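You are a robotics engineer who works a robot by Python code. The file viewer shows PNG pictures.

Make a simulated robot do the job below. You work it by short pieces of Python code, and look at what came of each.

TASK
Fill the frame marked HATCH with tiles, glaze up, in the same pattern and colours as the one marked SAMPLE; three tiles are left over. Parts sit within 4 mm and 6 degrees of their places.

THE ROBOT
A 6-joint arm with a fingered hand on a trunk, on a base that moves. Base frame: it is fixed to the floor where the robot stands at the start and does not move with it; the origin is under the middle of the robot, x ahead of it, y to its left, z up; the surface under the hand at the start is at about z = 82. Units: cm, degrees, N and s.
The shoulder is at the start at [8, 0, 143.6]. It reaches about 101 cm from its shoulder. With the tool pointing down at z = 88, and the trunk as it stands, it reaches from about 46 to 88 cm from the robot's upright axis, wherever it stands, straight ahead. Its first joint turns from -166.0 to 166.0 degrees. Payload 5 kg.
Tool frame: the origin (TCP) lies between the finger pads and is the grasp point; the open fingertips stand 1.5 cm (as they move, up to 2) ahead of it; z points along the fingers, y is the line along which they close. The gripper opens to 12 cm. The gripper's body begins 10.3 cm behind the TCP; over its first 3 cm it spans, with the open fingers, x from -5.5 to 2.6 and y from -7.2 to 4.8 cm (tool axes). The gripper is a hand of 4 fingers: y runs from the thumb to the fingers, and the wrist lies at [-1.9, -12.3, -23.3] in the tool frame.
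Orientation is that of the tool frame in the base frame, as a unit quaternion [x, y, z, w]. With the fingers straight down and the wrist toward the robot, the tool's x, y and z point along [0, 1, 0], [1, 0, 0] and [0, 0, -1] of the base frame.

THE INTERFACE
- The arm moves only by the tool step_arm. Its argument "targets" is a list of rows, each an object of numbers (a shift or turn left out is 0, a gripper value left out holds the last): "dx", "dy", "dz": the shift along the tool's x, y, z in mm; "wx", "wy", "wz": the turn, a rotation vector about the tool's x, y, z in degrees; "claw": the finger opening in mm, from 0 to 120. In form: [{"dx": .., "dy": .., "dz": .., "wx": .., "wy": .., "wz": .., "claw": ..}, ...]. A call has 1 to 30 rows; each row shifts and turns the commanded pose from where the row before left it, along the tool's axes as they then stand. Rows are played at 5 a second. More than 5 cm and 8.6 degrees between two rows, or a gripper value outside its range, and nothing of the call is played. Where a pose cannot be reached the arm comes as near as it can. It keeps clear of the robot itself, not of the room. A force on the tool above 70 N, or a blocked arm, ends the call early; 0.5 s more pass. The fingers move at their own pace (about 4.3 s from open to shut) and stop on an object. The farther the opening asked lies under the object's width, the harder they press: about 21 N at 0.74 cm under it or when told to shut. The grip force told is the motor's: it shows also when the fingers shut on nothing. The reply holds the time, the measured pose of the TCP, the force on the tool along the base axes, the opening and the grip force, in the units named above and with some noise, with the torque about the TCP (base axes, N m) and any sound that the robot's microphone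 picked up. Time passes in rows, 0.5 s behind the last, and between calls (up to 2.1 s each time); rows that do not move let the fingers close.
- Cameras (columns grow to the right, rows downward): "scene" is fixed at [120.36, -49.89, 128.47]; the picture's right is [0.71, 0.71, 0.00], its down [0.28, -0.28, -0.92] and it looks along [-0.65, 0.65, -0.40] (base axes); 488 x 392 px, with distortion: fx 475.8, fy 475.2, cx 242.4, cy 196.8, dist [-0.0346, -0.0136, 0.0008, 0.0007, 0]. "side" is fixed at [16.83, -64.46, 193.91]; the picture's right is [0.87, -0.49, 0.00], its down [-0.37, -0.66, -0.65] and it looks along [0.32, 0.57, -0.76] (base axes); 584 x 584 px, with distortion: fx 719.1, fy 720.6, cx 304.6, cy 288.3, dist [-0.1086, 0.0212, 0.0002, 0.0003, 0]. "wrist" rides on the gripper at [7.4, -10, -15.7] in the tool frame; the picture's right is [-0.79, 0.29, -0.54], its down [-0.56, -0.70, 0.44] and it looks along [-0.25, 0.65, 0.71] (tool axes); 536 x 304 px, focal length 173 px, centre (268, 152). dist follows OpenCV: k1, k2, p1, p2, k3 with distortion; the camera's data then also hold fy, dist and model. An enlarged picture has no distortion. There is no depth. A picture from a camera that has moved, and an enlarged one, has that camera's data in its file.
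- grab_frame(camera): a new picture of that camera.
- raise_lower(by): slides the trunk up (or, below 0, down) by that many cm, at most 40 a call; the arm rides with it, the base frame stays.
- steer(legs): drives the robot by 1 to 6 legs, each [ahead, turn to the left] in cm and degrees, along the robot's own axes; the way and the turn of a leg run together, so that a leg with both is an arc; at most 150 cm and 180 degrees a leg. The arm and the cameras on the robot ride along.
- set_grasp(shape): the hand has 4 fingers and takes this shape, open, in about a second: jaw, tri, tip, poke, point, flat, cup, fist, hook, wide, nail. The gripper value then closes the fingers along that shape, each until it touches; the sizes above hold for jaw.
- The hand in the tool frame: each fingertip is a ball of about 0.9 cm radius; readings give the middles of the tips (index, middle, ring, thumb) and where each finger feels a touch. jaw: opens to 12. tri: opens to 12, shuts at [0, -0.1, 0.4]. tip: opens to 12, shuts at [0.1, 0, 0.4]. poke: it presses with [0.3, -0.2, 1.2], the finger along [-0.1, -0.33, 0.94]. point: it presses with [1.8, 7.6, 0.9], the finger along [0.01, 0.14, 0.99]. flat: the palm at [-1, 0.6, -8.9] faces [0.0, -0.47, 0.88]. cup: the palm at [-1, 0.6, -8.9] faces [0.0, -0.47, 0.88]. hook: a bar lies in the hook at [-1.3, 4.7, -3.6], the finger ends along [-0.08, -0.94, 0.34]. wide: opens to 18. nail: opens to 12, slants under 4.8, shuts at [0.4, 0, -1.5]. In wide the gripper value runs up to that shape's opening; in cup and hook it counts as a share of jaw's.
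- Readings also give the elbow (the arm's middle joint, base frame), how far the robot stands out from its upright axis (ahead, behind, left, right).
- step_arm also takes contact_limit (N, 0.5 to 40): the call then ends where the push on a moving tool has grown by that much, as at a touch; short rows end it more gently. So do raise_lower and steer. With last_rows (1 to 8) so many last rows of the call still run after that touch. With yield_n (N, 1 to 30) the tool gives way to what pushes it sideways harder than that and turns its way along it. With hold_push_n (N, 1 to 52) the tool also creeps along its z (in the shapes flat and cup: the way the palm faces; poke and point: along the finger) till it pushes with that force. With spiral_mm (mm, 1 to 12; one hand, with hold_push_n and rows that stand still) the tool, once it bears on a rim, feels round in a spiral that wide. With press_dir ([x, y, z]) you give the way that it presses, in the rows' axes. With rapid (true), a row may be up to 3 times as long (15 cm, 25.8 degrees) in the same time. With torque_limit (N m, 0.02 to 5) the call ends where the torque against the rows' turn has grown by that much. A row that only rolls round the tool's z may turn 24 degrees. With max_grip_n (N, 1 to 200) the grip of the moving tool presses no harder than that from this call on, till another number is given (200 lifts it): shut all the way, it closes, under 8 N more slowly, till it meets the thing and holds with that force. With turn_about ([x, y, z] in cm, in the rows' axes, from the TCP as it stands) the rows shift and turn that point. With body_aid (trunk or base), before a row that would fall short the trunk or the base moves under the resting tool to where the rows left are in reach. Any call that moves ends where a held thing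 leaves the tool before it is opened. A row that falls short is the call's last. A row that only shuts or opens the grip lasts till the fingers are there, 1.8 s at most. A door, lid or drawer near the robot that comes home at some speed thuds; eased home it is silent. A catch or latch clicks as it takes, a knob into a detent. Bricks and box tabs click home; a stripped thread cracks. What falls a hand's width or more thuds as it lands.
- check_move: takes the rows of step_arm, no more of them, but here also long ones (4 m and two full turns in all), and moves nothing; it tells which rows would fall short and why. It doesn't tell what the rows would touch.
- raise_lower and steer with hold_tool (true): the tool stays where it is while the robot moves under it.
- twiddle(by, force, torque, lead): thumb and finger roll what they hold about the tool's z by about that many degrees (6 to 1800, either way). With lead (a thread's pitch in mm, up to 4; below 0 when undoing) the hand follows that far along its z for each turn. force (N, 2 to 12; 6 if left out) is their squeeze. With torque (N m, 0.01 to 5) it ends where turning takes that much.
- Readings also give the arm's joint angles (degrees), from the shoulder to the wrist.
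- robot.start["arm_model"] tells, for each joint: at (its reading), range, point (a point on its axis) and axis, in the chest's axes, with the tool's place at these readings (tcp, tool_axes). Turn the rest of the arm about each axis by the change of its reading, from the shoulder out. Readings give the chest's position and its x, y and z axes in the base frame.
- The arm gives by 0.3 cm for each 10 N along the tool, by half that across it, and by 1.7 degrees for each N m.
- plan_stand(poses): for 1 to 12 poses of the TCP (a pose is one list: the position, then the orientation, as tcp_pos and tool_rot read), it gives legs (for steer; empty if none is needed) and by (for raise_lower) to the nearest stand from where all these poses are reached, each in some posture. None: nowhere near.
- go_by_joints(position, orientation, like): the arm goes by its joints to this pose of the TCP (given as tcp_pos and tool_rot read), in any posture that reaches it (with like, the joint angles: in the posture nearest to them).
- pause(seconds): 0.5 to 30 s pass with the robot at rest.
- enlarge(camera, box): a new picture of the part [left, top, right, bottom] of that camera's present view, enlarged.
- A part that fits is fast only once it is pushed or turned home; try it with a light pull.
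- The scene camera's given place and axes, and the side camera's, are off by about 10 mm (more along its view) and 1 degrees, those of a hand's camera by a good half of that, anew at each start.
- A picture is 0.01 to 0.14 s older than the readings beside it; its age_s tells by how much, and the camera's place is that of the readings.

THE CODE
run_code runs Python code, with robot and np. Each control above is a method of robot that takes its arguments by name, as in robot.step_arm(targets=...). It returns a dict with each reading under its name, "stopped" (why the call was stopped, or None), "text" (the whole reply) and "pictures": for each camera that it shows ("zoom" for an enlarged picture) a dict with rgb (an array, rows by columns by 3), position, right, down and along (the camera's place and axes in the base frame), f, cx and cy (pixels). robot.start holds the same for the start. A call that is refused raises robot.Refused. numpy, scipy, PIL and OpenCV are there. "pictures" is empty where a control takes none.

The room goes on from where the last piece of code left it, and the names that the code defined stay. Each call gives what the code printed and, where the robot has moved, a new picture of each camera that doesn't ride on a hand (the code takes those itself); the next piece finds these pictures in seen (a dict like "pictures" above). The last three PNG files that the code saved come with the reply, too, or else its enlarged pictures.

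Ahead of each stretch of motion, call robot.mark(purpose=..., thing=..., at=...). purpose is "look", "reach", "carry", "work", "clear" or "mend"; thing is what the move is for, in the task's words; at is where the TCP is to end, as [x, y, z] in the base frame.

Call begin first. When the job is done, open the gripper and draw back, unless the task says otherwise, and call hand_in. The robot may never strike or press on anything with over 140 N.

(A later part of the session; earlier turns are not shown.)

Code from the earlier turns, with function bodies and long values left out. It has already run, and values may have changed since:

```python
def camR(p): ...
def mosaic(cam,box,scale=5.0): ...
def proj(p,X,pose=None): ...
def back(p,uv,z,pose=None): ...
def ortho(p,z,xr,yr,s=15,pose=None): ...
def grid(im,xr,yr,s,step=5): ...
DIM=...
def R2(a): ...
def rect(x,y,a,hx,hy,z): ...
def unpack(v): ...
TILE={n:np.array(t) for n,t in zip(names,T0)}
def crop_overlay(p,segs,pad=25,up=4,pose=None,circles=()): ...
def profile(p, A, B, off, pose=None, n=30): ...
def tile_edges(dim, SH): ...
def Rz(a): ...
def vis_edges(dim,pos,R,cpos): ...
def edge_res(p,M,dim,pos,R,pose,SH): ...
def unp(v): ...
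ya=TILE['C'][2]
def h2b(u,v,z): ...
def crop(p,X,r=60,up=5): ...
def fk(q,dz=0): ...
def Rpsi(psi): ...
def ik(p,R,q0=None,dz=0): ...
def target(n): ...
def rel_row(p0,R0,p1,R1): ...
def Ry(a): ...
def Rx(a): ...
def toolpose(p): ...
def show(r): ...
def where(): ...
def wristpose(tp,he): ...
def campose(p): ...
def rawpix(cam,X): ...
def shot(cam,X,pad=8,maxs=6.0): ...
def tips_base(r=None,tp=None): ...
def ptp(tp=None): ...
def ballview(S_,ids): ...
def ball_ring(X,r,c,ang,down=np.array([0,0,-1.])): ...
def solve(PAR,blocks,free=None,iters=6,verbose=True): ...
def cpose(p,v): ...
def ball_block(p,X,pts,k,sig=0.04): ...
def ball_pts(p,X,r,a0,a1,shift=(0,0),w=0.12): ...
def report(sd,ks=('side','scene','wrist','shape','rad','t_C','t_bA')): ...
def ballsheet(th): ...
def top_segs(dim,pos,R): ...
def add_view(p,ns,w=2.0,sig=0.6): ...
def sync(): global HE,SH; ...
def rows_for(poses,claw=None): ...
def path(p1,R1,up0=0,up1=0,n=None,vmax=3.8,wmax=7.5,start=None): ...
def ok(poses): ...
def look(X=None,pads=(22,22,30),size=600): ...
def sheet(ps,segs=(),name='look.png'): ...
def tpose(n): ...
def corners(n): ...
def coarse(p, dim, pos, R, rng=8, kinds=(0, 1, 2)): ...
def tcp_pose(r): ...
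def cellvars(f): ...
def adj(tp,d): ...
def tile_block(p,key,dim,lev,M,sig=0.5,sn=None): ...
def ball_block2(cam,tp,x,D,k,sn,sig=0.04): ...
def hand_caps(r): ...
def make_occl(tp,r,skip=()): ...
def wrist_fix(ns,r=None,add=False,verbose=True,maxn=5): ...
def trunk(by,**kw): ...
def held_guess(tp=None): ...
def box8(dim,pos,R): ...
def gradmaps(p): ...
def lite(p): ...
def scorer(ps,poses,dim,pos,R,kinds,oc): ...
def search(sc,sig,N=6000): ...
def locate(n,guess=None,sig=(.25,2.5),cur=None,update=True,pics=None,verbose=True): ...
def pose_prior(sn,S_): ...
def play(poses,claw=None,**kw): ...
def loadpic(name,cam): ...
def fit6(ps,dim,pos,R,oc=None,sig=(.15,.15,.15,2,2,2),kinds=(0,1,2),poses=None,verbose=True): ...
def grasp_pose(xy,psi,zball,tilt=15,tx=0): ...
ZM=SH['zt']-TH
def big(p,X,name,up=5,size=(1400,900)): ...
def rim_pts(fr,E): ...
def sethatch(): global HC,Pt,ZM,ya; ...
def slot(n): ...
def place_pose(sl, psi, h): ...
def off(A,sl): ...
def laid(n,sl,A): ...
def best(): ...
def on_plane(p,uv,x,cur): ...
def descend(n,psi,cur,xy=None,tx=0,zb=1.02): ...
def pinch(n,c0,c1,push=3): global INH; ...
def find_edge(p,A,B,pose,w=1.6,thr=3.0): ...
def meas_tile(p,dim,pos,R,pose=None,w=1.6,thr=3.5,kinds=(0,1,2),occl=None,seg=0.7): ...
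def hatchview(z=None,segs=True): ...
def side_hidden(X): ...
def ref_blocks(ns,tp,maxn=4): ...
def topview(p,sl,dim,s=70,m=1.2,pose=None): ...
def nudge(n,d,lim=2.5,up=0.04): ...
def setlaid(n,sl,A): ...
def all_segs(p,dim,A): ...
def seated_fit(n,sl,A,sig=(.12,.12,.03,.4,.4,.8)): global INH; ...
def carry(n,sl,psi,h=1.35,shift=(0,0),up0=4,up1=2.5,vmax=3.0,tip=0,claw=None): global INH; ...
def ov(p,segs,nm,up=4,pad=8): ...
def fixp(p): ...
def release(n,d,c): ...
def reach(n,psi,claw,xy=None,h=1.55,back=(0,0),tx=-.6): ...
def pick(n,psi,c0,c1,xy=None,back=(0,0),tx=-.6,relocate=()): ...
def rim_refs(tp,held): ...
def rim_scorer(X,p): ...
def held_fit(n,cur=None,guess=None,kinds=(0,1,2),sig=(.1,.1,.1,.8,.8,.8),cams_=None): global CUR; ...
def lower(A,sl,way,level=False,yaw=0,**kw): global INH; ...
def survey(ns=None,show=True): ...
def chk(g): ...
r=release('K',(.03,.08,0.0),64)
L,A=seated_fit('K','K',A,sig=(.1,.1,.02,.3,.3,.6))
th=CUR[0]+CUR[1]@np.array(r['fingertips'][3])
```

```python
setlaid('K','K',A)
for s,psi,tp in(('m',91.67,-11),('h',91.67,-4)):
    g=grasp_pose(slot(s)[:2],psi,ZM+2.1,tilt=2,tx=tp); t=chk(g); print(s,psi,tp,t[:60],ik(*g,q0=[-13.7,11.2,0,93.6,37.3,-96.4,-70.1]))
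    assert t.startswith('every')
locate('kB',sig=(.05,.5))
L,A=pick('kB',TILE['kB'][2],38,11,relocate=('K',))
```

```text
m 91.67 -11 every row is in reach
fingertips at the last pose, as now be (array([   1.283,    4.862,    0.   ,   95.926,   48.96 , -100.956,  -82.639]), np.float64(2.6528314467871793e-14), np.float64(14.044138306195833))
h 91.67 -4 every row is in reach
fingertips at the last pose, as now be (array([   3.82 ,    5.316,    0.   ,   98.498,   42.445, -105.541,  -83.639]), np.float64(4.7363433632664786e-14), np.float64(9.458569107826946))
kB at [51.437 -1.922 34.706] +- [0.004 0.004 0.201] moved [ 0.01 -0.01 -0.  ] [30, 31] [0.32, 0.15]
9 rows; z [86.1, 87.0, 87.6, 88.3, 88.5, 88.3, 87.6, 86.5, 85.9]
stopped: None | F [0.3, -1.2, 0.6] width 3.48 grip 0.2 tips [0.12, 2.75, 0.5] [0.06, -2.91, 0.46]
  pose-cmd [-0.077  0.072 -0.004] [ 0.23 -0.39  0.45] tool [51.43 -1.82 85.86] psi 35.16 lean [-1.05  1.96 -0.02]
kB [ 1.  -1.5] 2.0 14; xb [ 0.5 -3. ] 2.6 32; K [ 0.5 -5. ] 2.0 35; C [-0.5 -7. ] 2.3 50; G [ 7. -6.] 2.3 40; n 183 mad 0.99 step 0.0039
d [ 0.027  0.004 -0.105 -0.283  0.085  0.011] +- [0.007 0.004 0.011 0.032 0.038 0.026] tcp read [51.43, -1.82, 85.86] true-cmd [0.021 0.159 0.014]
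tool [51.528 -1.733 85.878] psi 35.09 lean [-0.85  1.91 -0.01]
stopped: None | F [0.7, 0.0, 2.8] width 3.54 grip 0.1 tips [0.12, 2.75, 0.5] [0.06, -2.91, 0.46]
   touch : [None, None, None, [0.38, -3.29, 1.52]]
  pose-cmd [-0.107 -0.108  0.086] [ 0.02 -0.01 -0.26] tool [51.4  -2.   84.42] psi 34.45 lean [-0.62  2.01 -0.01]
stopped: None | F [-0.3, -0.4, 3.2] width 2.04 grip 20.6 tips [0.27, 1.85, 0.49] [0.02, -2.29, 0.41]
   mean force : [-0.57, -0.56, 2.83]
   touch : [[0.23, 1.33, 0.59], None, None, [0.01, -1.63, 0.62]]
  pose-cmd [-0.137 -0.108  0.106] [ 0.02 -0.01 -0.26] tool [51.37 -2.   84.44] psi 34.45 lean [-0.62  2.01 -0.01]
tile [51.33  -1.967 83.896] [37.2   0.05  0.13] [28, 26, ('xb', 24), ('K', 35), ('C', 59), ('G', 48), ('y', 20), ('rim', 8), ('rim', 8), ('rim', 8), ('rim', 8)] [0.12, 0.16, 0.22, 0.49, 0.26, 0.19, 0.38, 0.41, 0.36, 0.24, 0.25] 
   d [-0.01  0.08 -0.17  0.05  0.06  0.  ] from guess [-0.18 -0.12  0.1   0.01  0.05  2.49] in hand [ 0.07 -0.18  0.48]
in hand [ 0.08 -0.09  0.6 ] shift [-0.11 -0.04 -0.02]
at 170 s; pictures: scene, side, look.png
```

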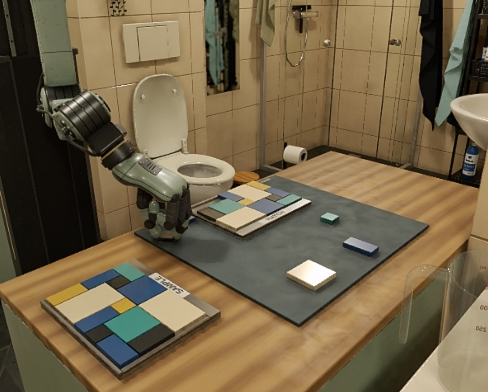

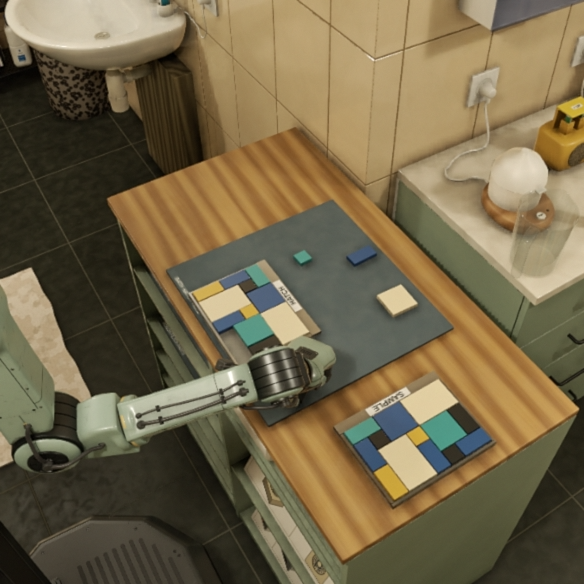

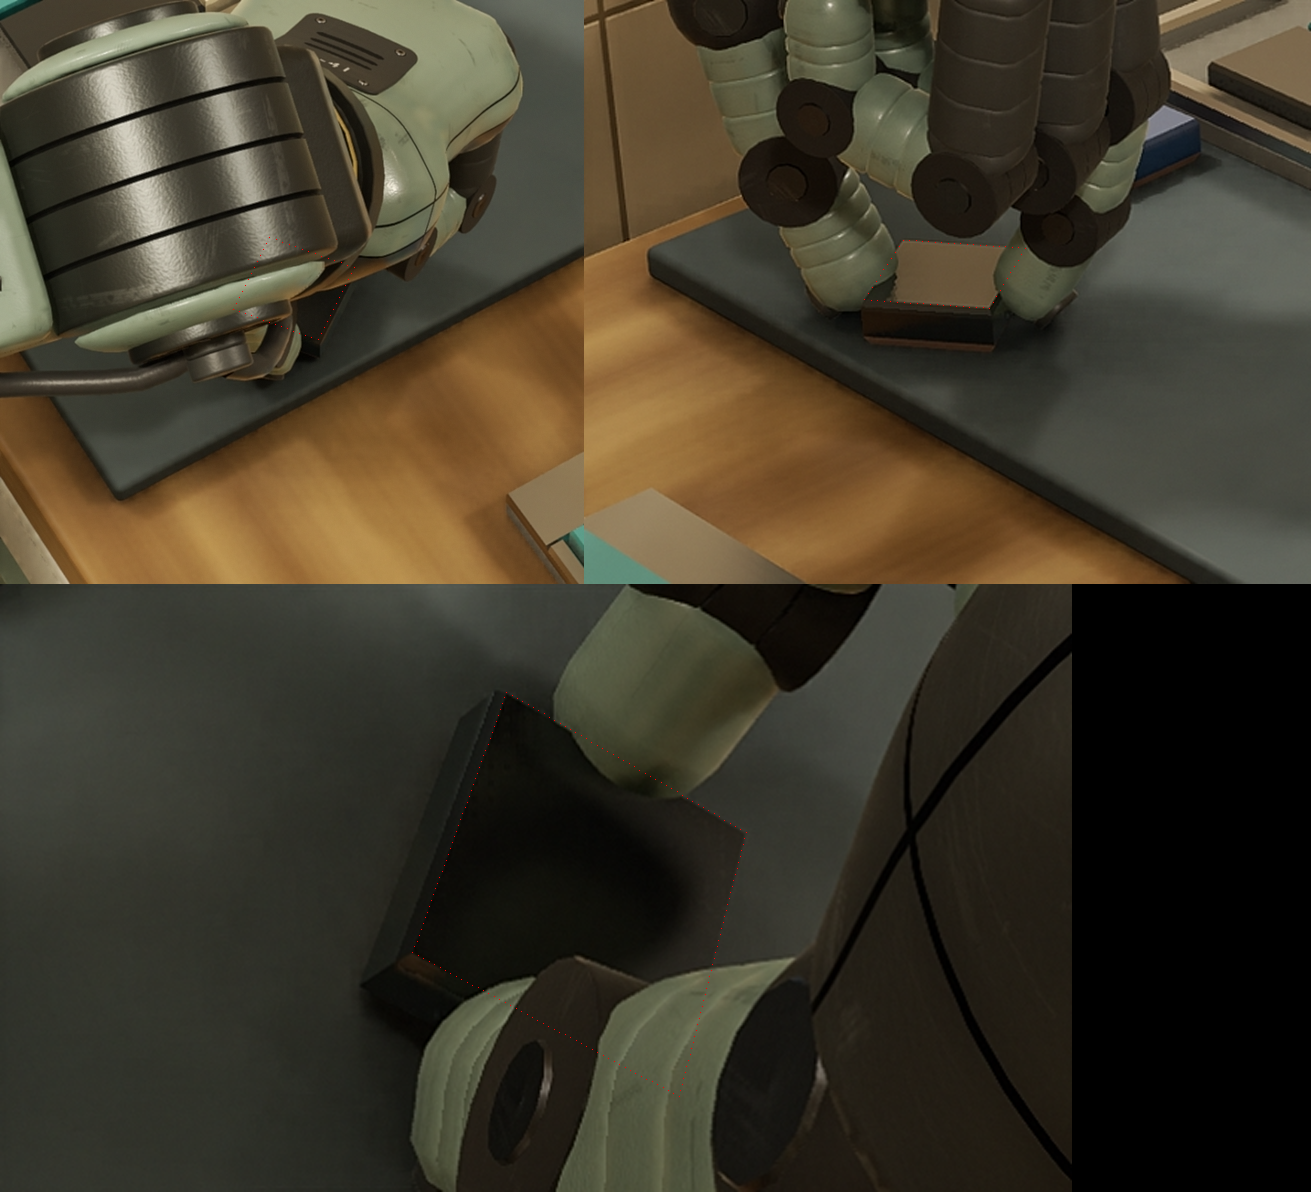

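```python
L,A=carry('kB','m',91.67,h=1.8,shift=(0.02,-.12),up0=4.0,up1=2.2,tip=-10)
```

```text
14 rows; z [84.5, 84.8, 85.2, 85.6, 86.6, 87.4, 88.0, 88.3, 88.4, 88.3, 88.1, 87.7, 87.2, 86.8]
stopped: None | F [0.1, -0.6, 0.5] width 2.05 grip 21.0 tips [0.27, 1.85, 0.49] [0.17, -2.24, 0.39]
   touch : [[0.22, 1.33, 0.73], None, None, [0.09, -1.62, 0.69]]
  pose-cmd [-0.236 -0.103 -0.082] [-0.03  0.18 -0.19] tool [46.01 15.31 86.75] psi 88.44 lean [-10.53   1.98  -0.18]
tile [45.958 15.34  86.189] [ 90.21 -10.89   0.38] [26, 23, ('K', 32), ('rim', 7), ('rim', 8), ('rim', 8), ('rim', 8)] [0.16, 0.35, 0.46, 0.32, 0.13, 0.44, 0.32] 
   d [-0.07 -0.15  0.04 -0.08 -0.13  0.06] from guess [-0.02  0.02 -0.1   0.86  0.55 -0.97] in hand [ 0.09 -0.19  0.56]
off from seat [-0.183 -0.095  1.665] turn -1.46 slope x,y (deg) [-0.42 10.82]
at 173 s; pictures: scene, side, look.png
```

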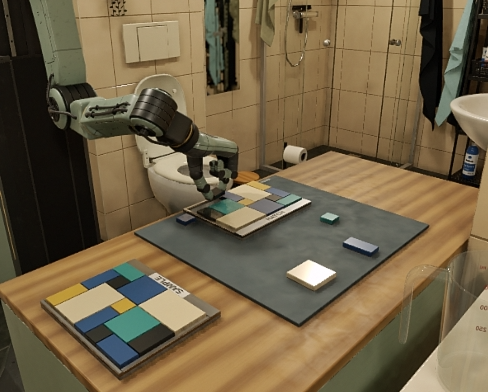

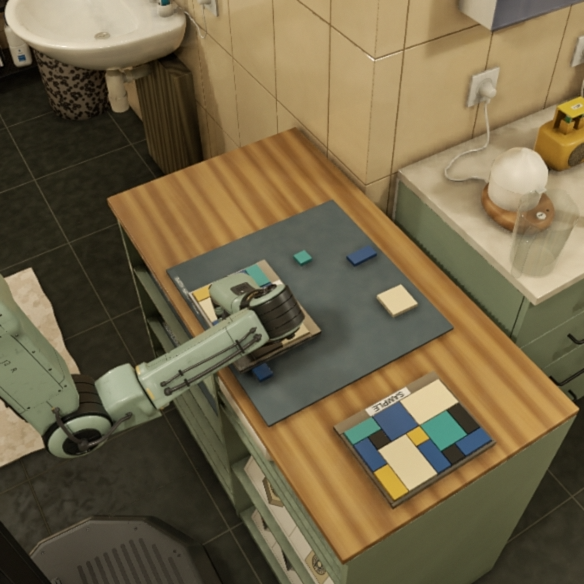

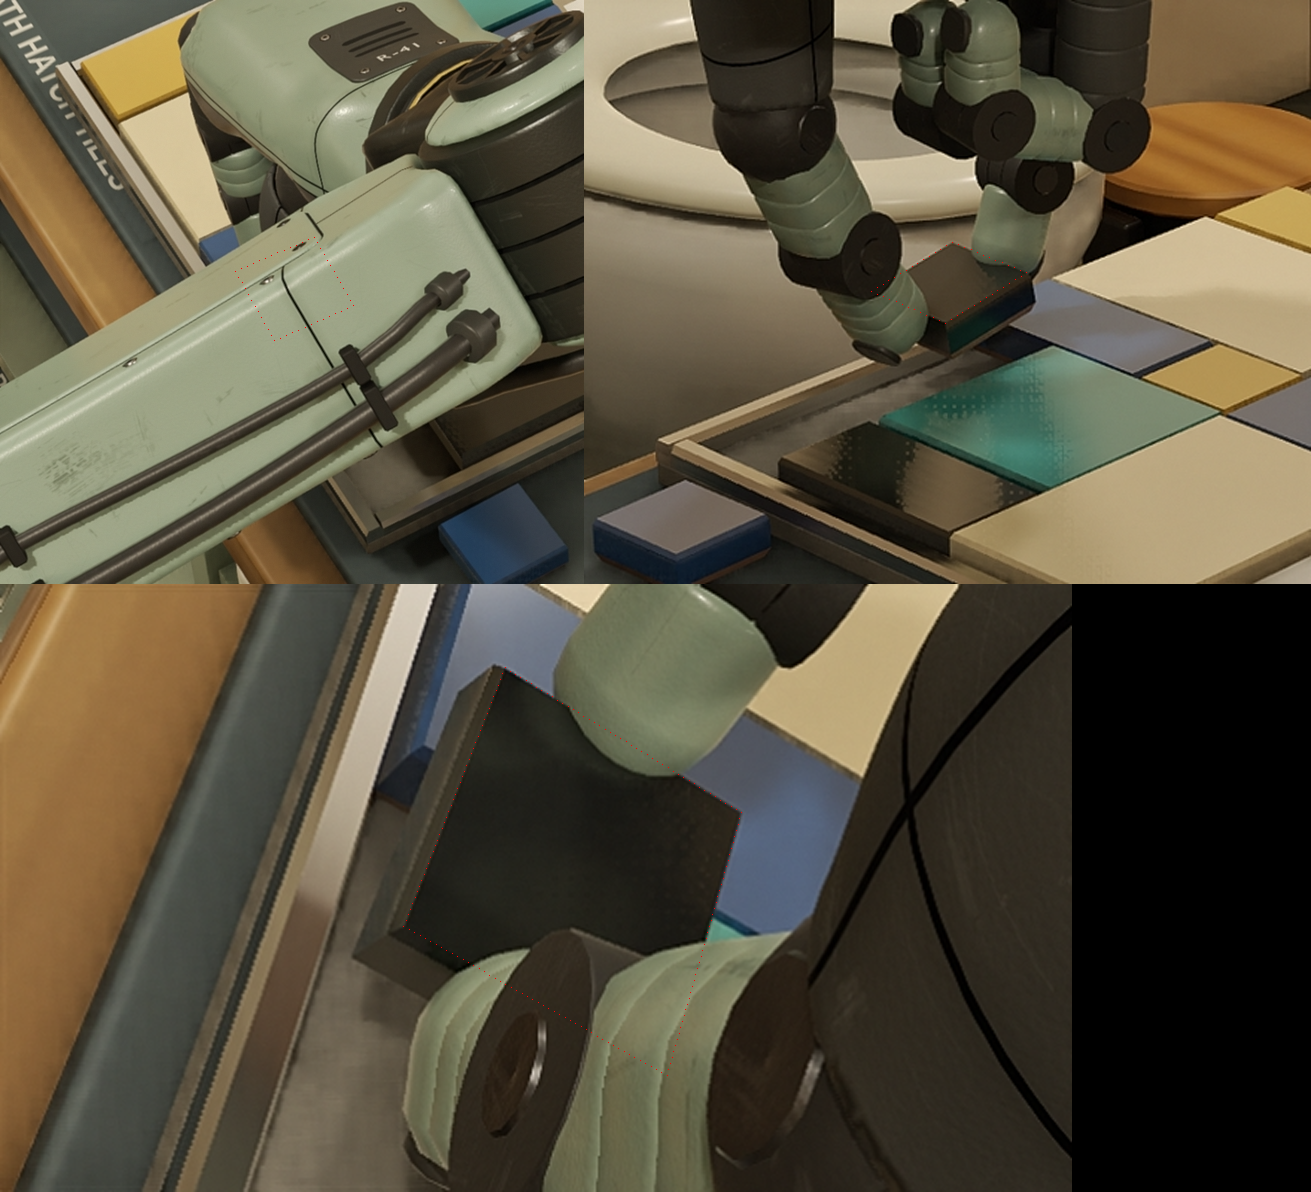

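```python
r=lower(A,'m',[(.02,-.08,1.35),(.03,-.07,.9),(.03,-.06,.62)],yaw=.3,contact_limit=4)
L,A=held_fit('kB'); off(A,'m'); sheet(L,top_segs(DIM['kB'],*A))
```

```text
off from seat [-0.183 -0.095  1.665] turn -1.46 slope x,y (deg) [-0.42 10.82]
stopped: None | F [0.8, -0.1, 0.6] width 2.05 grip 20.8 tips [0.27, 1.85, 0.49] [0.17, -2.24, 0.39]
   touch : [[0.17, 1.33, 0.65], None, None, [0.05, -1.59, 0.64]]
  pose-cmd [-0.019 -0.183  0.   ] [ 0.11 -0.    0.07] tool [46.26 15.28 85.73] psi 90.39 lean [-10.69   2.03  -0.19]
tile [46.234 15.277 85.235] [ 92.23 -11.12   0.42] [22, 25, ('G', 15), ('K', 34), ('rim', 7), ('rim', 8), ('rim', 6), ('rim', 8)] [0.37, 0.31, 0.44, 0.45, 0.64, 0.49, 0.58, 0.31] 
   d [-0.03 -0.04  0.02 -0.03 -0.03  0.08] from guess [-0.    0.    0.    0.14  0.04  0.12] in hand [ 0.09 -0.18  0.57]
off from seat [ 0.091 -0.167  0.711] turn 0.56 slope x,y (deg) [-0.85 11.03]
at 174 s; pictures: scene, side, look.png
```

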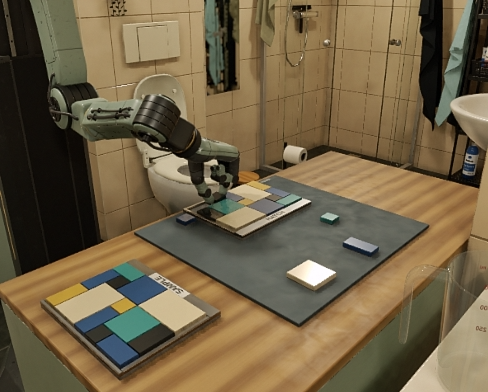

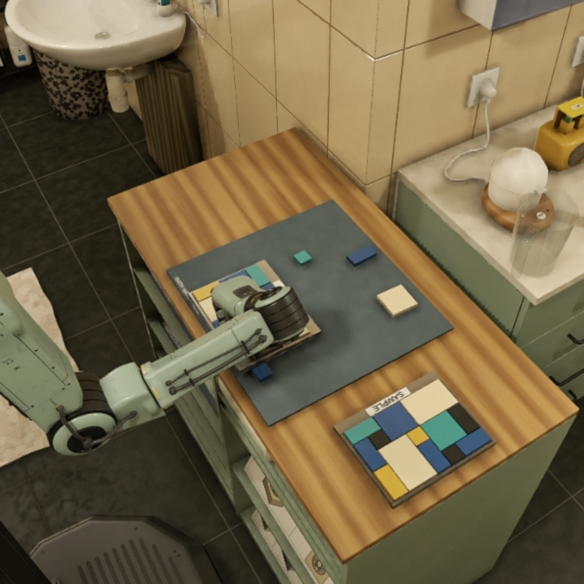

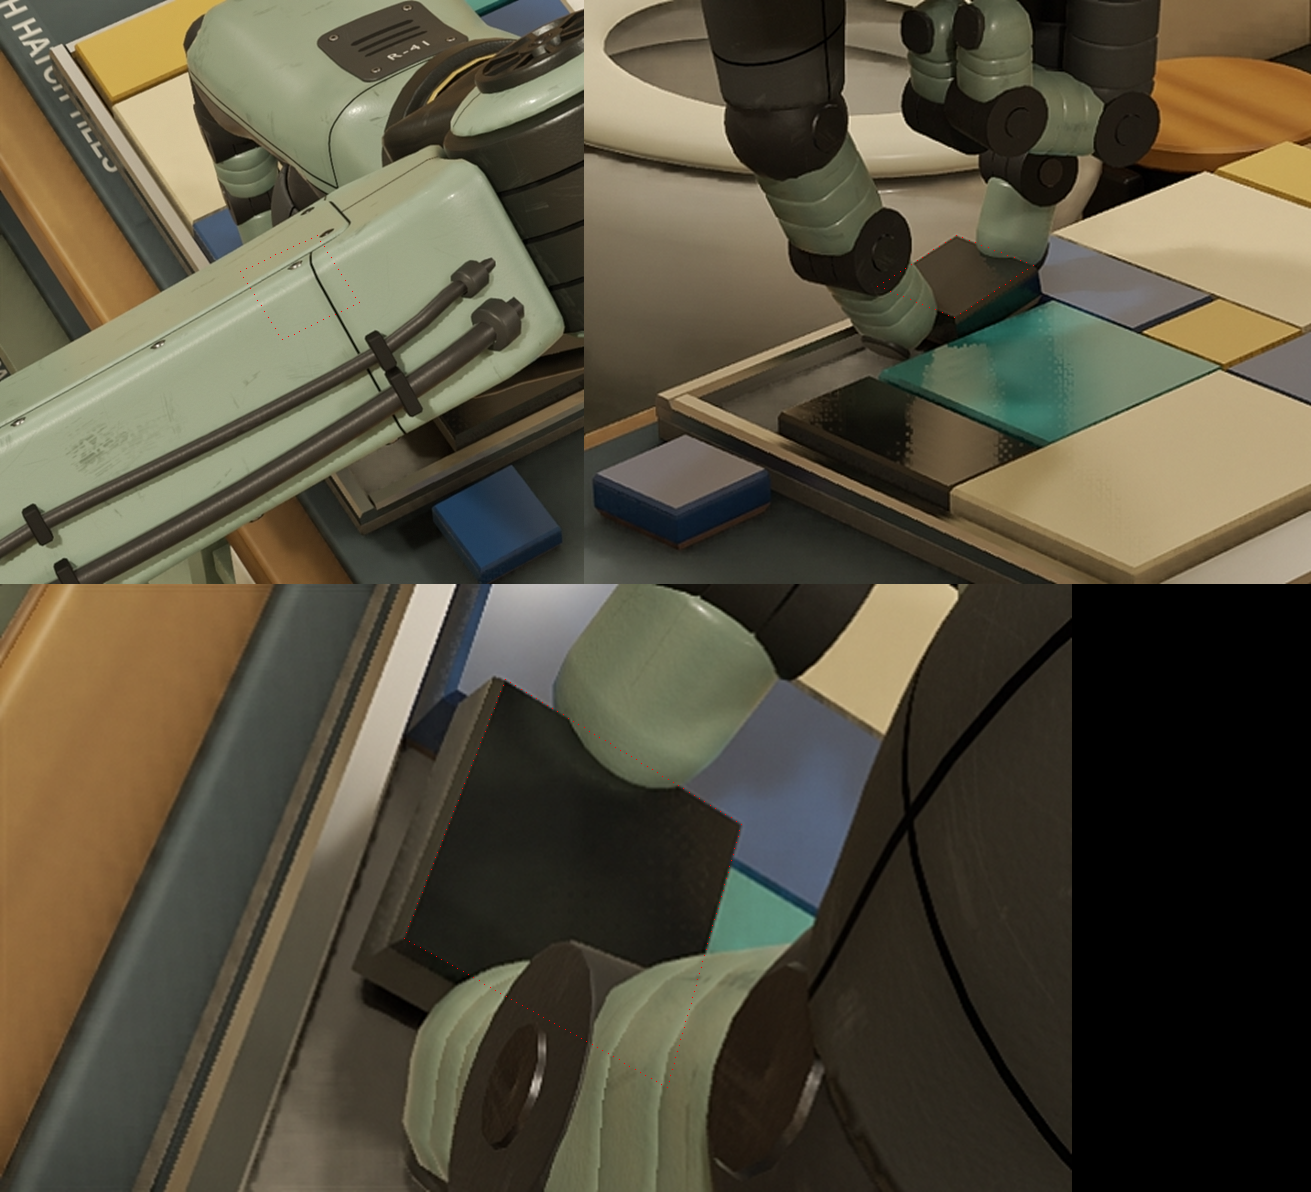

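```python
r=release('kB',(-.05,.08,-.06),36)
L,A=seated_fit('kB','m',A,sig=(.1,.12,.02,.3,.3,1.0))
th=CUR[0]+CUR[1]@np.array(r['fingertips'][3]); print(Rz(-ya)@(th-A[0]))
```

```text
stopped: None | F [0.2, -0.1, 0.1] width 3.68 grip 0.2 tips [0.08, 2.8, 0.5] [0.09, -2.88, 0.45]
   mean force : [0.17, 0.26, -0.16]
  pose-cmd [ 0.063 -0.071 -0.05 ] [-0.02 -0.01  0.07] tool [46.29 15.47 85.62] psi 90.39 lean [-10.56   2.03  -0.19]
tile [46.225 15.435 84.509] [91.7  -0.42 -0.03] [22, 23, ('G', 15), ('K', 34), ('rim', 7), ('rim', 8), ('rim', 5), ('rim', 8)] [0.33, 0.48, 0.11, 0.35, 0.16, 0.18, 0.63, 0.38] 
   d [ 0.07 -0.13  0.05 -0.05 -0.07  0.05] from guess [ 0.09 -0.01 -0.02  0.42 -0.01  0.03] in hand [ 0.07 -0.21  1.14]
off from seat [ 0.087 -0.009 -0.015] turn 0.03 slope x,y (deg) [0.01 0.42]
[-0.056 -2.753  0.191]
at 176 s; pictures: scene, side, tv.png, look.png
```

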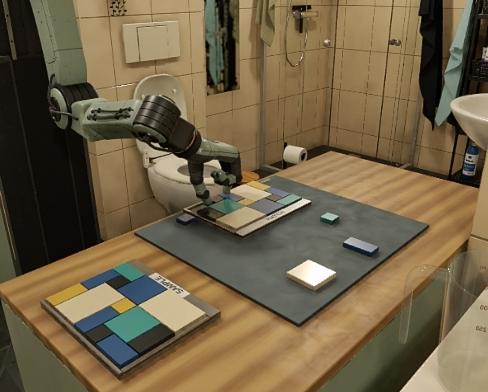

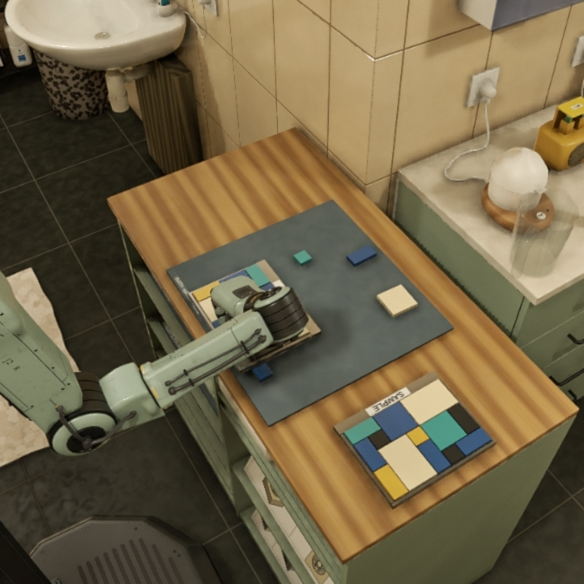

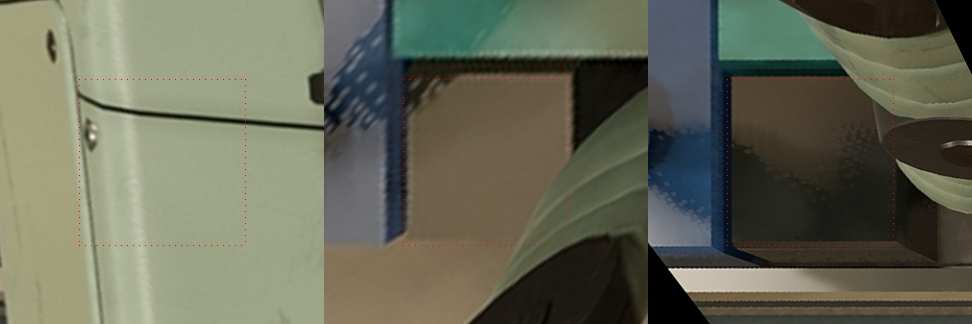

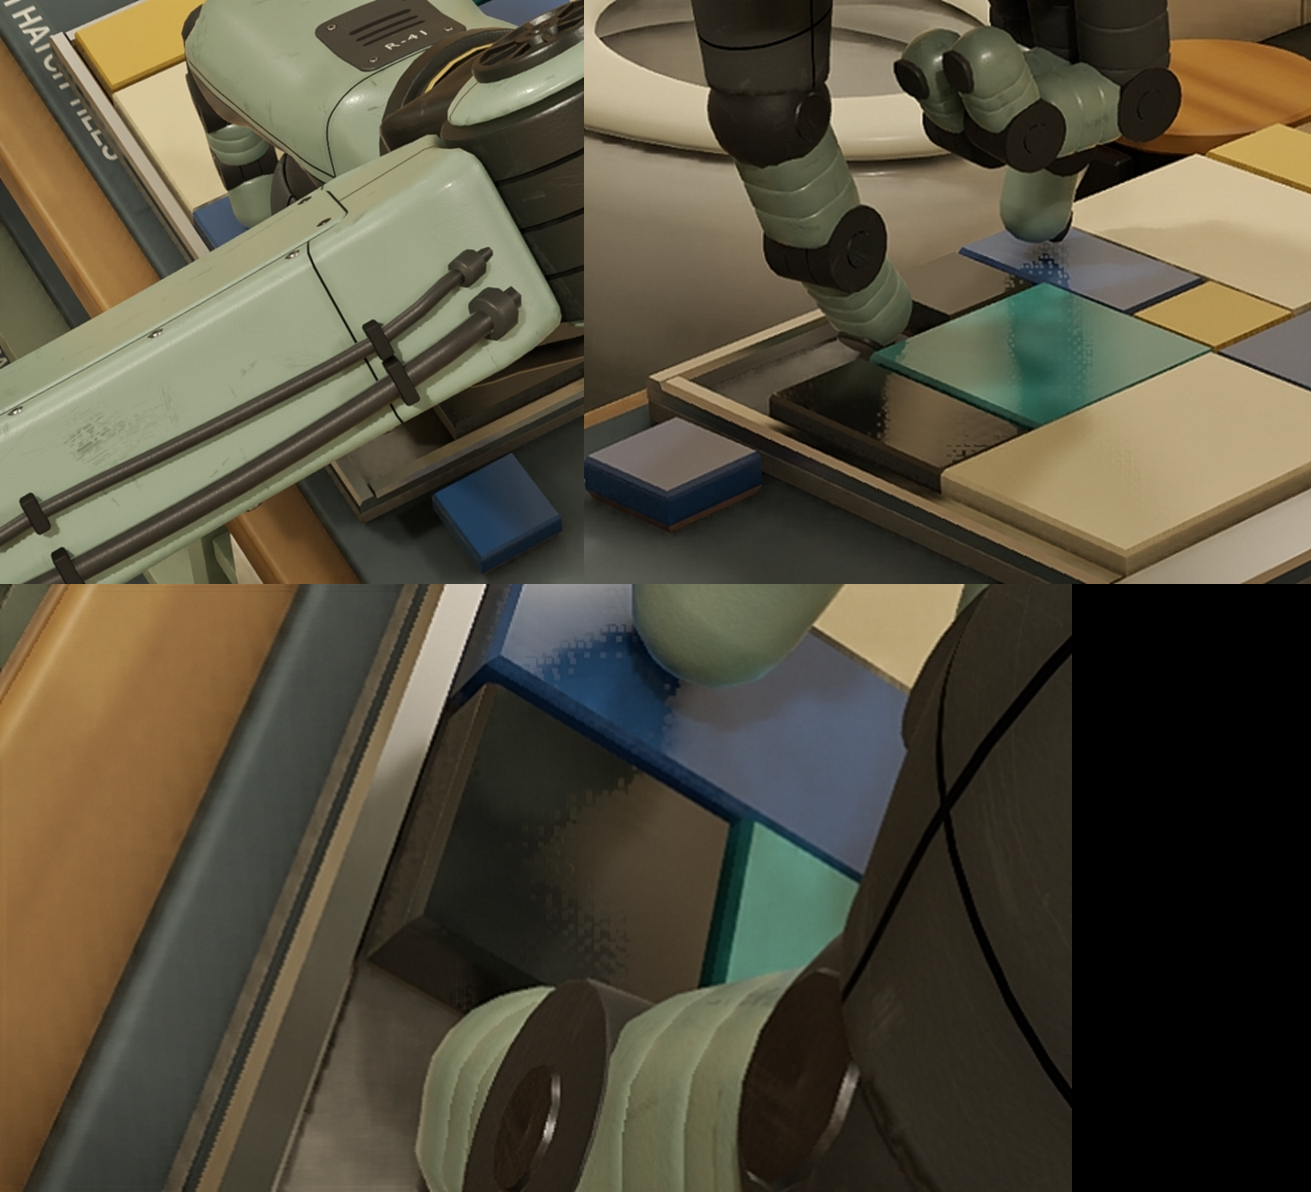

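```python
r=nudge('kB',(0.03,.72),up=0)
L,A=seated_fit('kB','m',A,sig=(.1,.15,.02,.3,.3,1.0))
```

```text
stopped: None | F [-0.4, -0.8, 0.4] width 3.68 grip 0.1 tips [0.08, 2.8, 0.5] [0.09, -2.9, 0.39]
   touch : [None, None, None, [-0.08, -2.13, 0.95]]
  pose-cmd [-0.2   -0.072  0.024] [ 0.02 -0.01 -0.1 ] tool [46.14 16.08 85.69] psi 90.39 lean [-10.56   2.03  -0.19]
tile [46.223 15.874 84.513] [91.63  0.64 -0.05] [22, 22, ('G', 16), ('K', 29), ('rim', 7), ('rim', 8), ('rim', 7)] [0.71, 0.32, 0.32, 0.44, 0.27, 0.17, 0.88] 
   d [-0.04  0.04  0.08 -0.03 -0.02  0.17] from guess [ 0.09  0.43 -0.01 -0.64 -0.06 -0.04] in hand [ 0.08 -0.5   1.08]
off from seat [ 0.098  0.431 -0.011] turn -0.04 slope x,y (deg) [ 0.06 -0.64]
at 177 s; pictures: scene, side, tv.png, look.png
```

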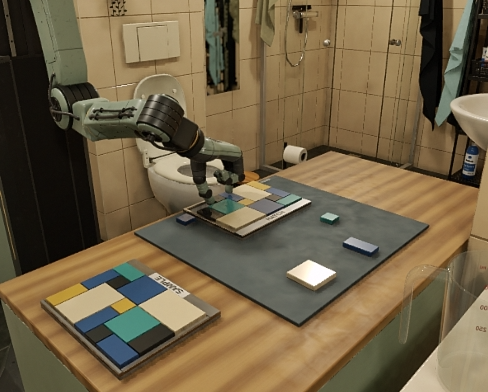

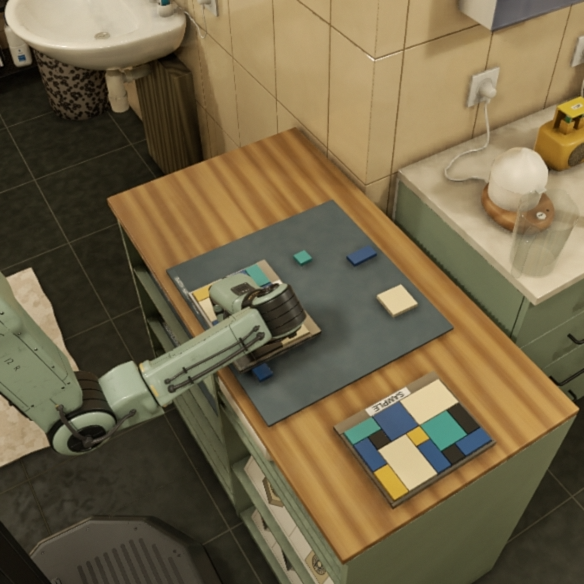

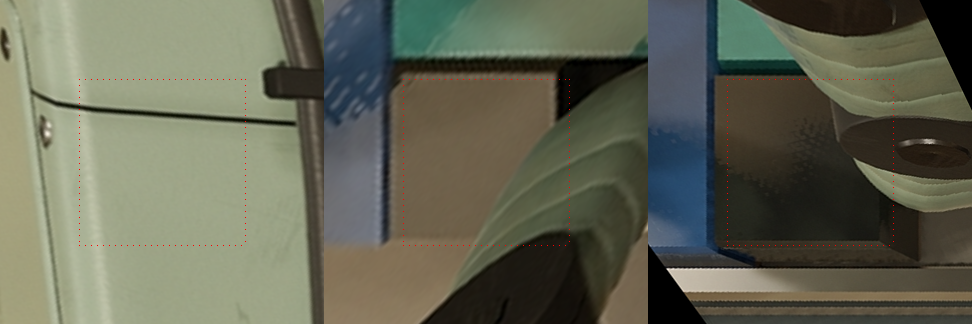

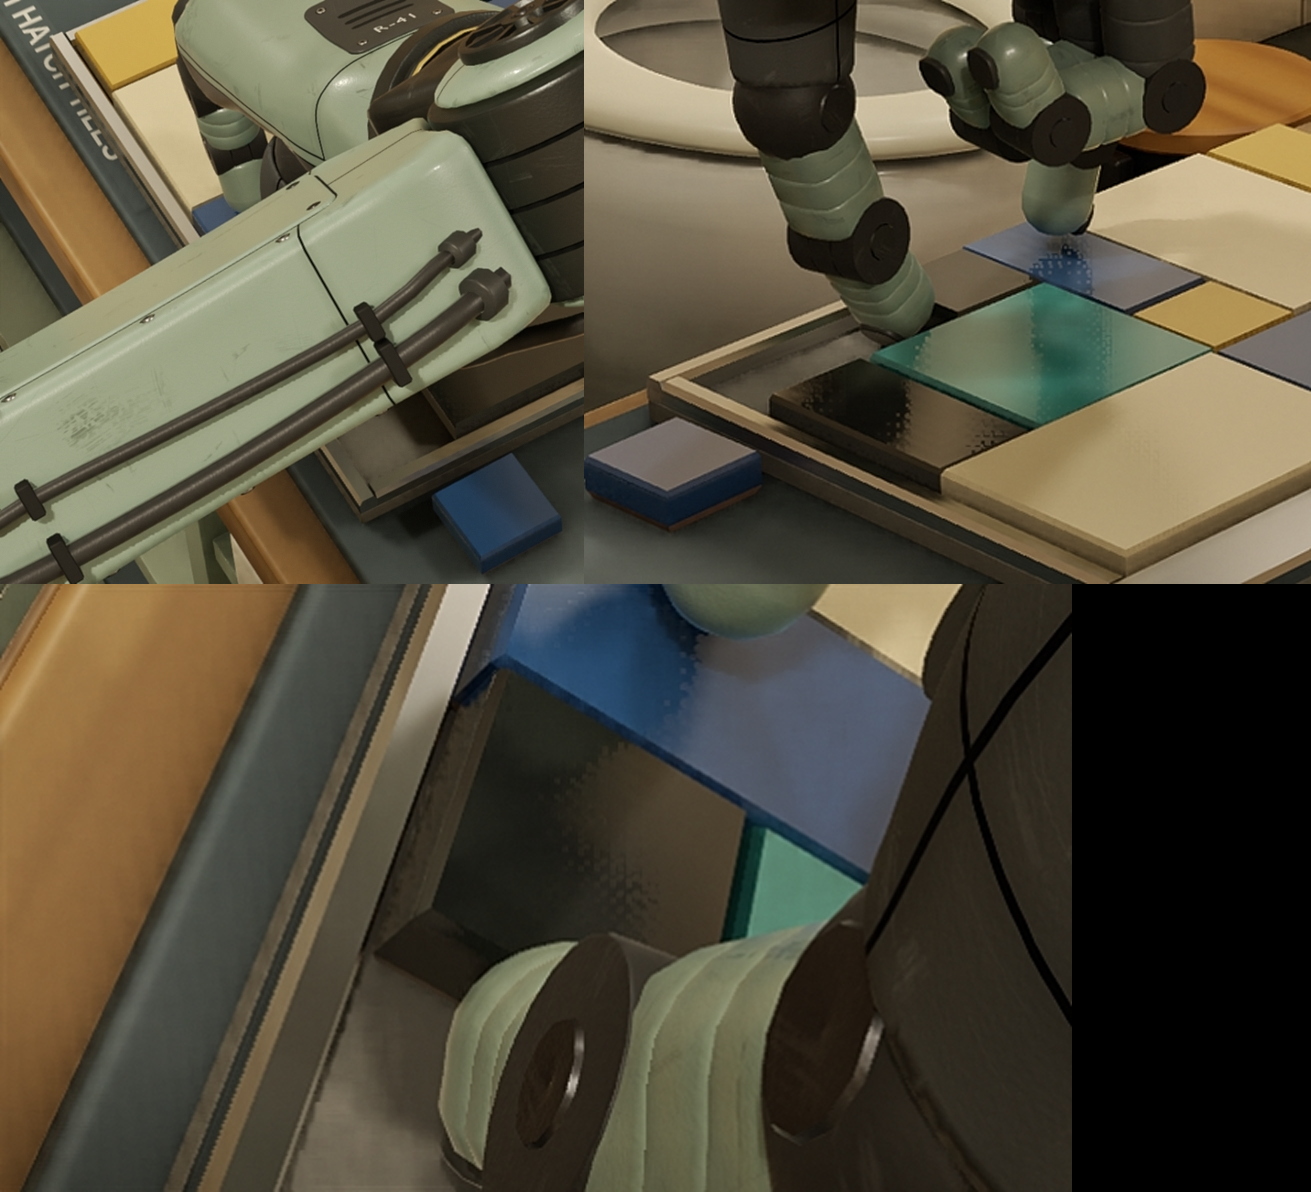

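```python
setlaid('kB','m',(slot('m')+Rz(ya)@np.array([.08,.22,0]),Rz(ya)))
locate('bC',sig=(.05,.5))
L,A=pick('bC',TILE['bC'][2],68,41,back=(0,-.25),relocate=('kB','K','G','bB','D'))
_=survey()
```

```text
bC at [79.915 21.107  3.622] +- [0.004 0.003 0.106] moved [ 0.   -0.01 -0.11] [48, 42] [0.29, 0.3]
20 rows; z [85.8, 86.4, 87.2, 87.4, 87.8, 88.1, 88.4, 88.5, 88.6, 88.6, 88.6, 88.5, 88.4, 88.2, 87.9, 87.5, 87.1, 86.6, 86.1, 85.9]
stopped: None | F [-0.8, 0.2, -0.9] width 6.61 grip 0.1 tips [0.07, 4.31, 0.52] [-0.09, -4.4, 0.35]
  pose-cmd [-0.051 -0.016  0.016] [ 0.17  0.14 -0.14] tool [79.94 21.08 85.88] psi 3.48 lean [-0.47  2.18 -0.01]
kB at [46.229 15.706  1.69 ] +- [0.005 0.006 0.294] moved [0.02 0.04 0.02] [21, 20] [0.33, 0.5]
off from seat [0.099 0.263 0.   ] turn 0.02 slope x,y (deg) [-0. -0.]
K at [50.924  9.59   1.457] +- [0.005 0.004 0.124] moved [-0.   -0.02 -0.08] [31, 31] [0.65, 0.28]
off from seat [0.092 0.024 0.   ] turn -0.21 slope x,y (deg) [-0. -0.]
G at [50.796 14.268  1.786] +- [0.003 0.004 0.085] moved [-0.   -0.   -0.02] [47, 37] [0.26, 0.3]
off from seat [0.1   0.182 0.   ] turn 0.12 slope x,y (deg) [-0. -0.]
bB at [47.542 18.646 91.257] +- [0.005 0.004 0.143] moved [-0.01  0.06 -0.98] [35, 30] [0.57, 0.69]
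off from seat [-0.014  0.151  0.   ] turn -0.41 slope x,y (deg) [-0. -0.]
D at [48.899 23.042 91.493] +- [0.003 0.004 0.074] moved [ 0.    0.03 -0.4 ] [47, 46] [0.45, 0.23]
off from seat [-0.04   0.004  0.   ] turn -0.18 slope x,y (deg) [-0. -0.]
bC [ 1.5 -0.5] 2.1 32; xt [ 3.  -3.5] 2.6 14; n 58 mad 0.33 step 0.0001
d [-0.03   0.024 -0.012 -0.006  0.041  0.111] +- [0.004 0.005 0.012 0.055 0.053 0.025] tcp read [79.94, 21.08, 85.88] true-cmd [-0.072  0.07   0.065]
tool [79.919 21.166 85.929] psi 3.49 lean [-0.48  2.19 -0.01]
stopped: None | F [0.3, 0.4, 1.0] width 6.64 grip 0.1 tips [0.07, 4.31, 0.52] [-0.09, -4.4, 0.35]
   touch : [None, None, None, [0.5, -5.04, 1.46]]
  pose-cmd [ 0.039 -0.076 -0.054] [ 0.17 -0.03  0.02] tool [80.03 21.02 84.26] psi 3.64 lean [-0.64  2.17 -0.01]
stopped: None | F [-1.5, 0.5, 2.3] width 5.2 grip 20.7 tips [-0.08, 3.33, 0.42] [0.02, -3.76, 0.33]
   mean force : [-1.32, -0.01, 2.66]
   touch : [[-0.08, 2.81, 0.51], None, None, [-0.04, -3.13, 0.56]]
  pose-cmd [-0.061  0.034 -0.074] [-0.    0.3  -0.14] tool [79.93 21.13 84.24] psi 3.48 lean [-0.3   2.02 -0.01]
tile [79.834 21.12  83.912] [ 3.67 -0.04  0.31] [47, 48, 44] [0.25, 0.11, 0.22] 
   d [-0.05  0.04 -0.06 -0.04  0.02 -0.03] from guess [-0.07  0.01  0.02  0.36 -0.03  0.08] in hand [-0.04 -0.14  0.4 ]
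in hand [-0.   -0.14  0.4 ] shift [-0.08  0.01 -0.  ]
side 63 scene 67 n 130 mad 0.25 step 0.0019
frame moved [0.001 0.004 0.014]
C [-0.016  0.035] -0.05
b [0.006 0.012] 0.03
k [0.012 0.085] -1.0
T [0.03  0.039] -0.2
B [ 0.054 -0.042] 0.03
y [0.058 0.102] 0.2
v [-0.028  0.153] -0.16
Y [0.033 0.032] -0.57
D [-0.04   0.024] -0.3
G [0.096 0.194] 0.13
K [0.089 0.011] -0.25
m [0.074 0.255] 0.43
at 185 s; pictures: scene, side, look.png, sv.png
```

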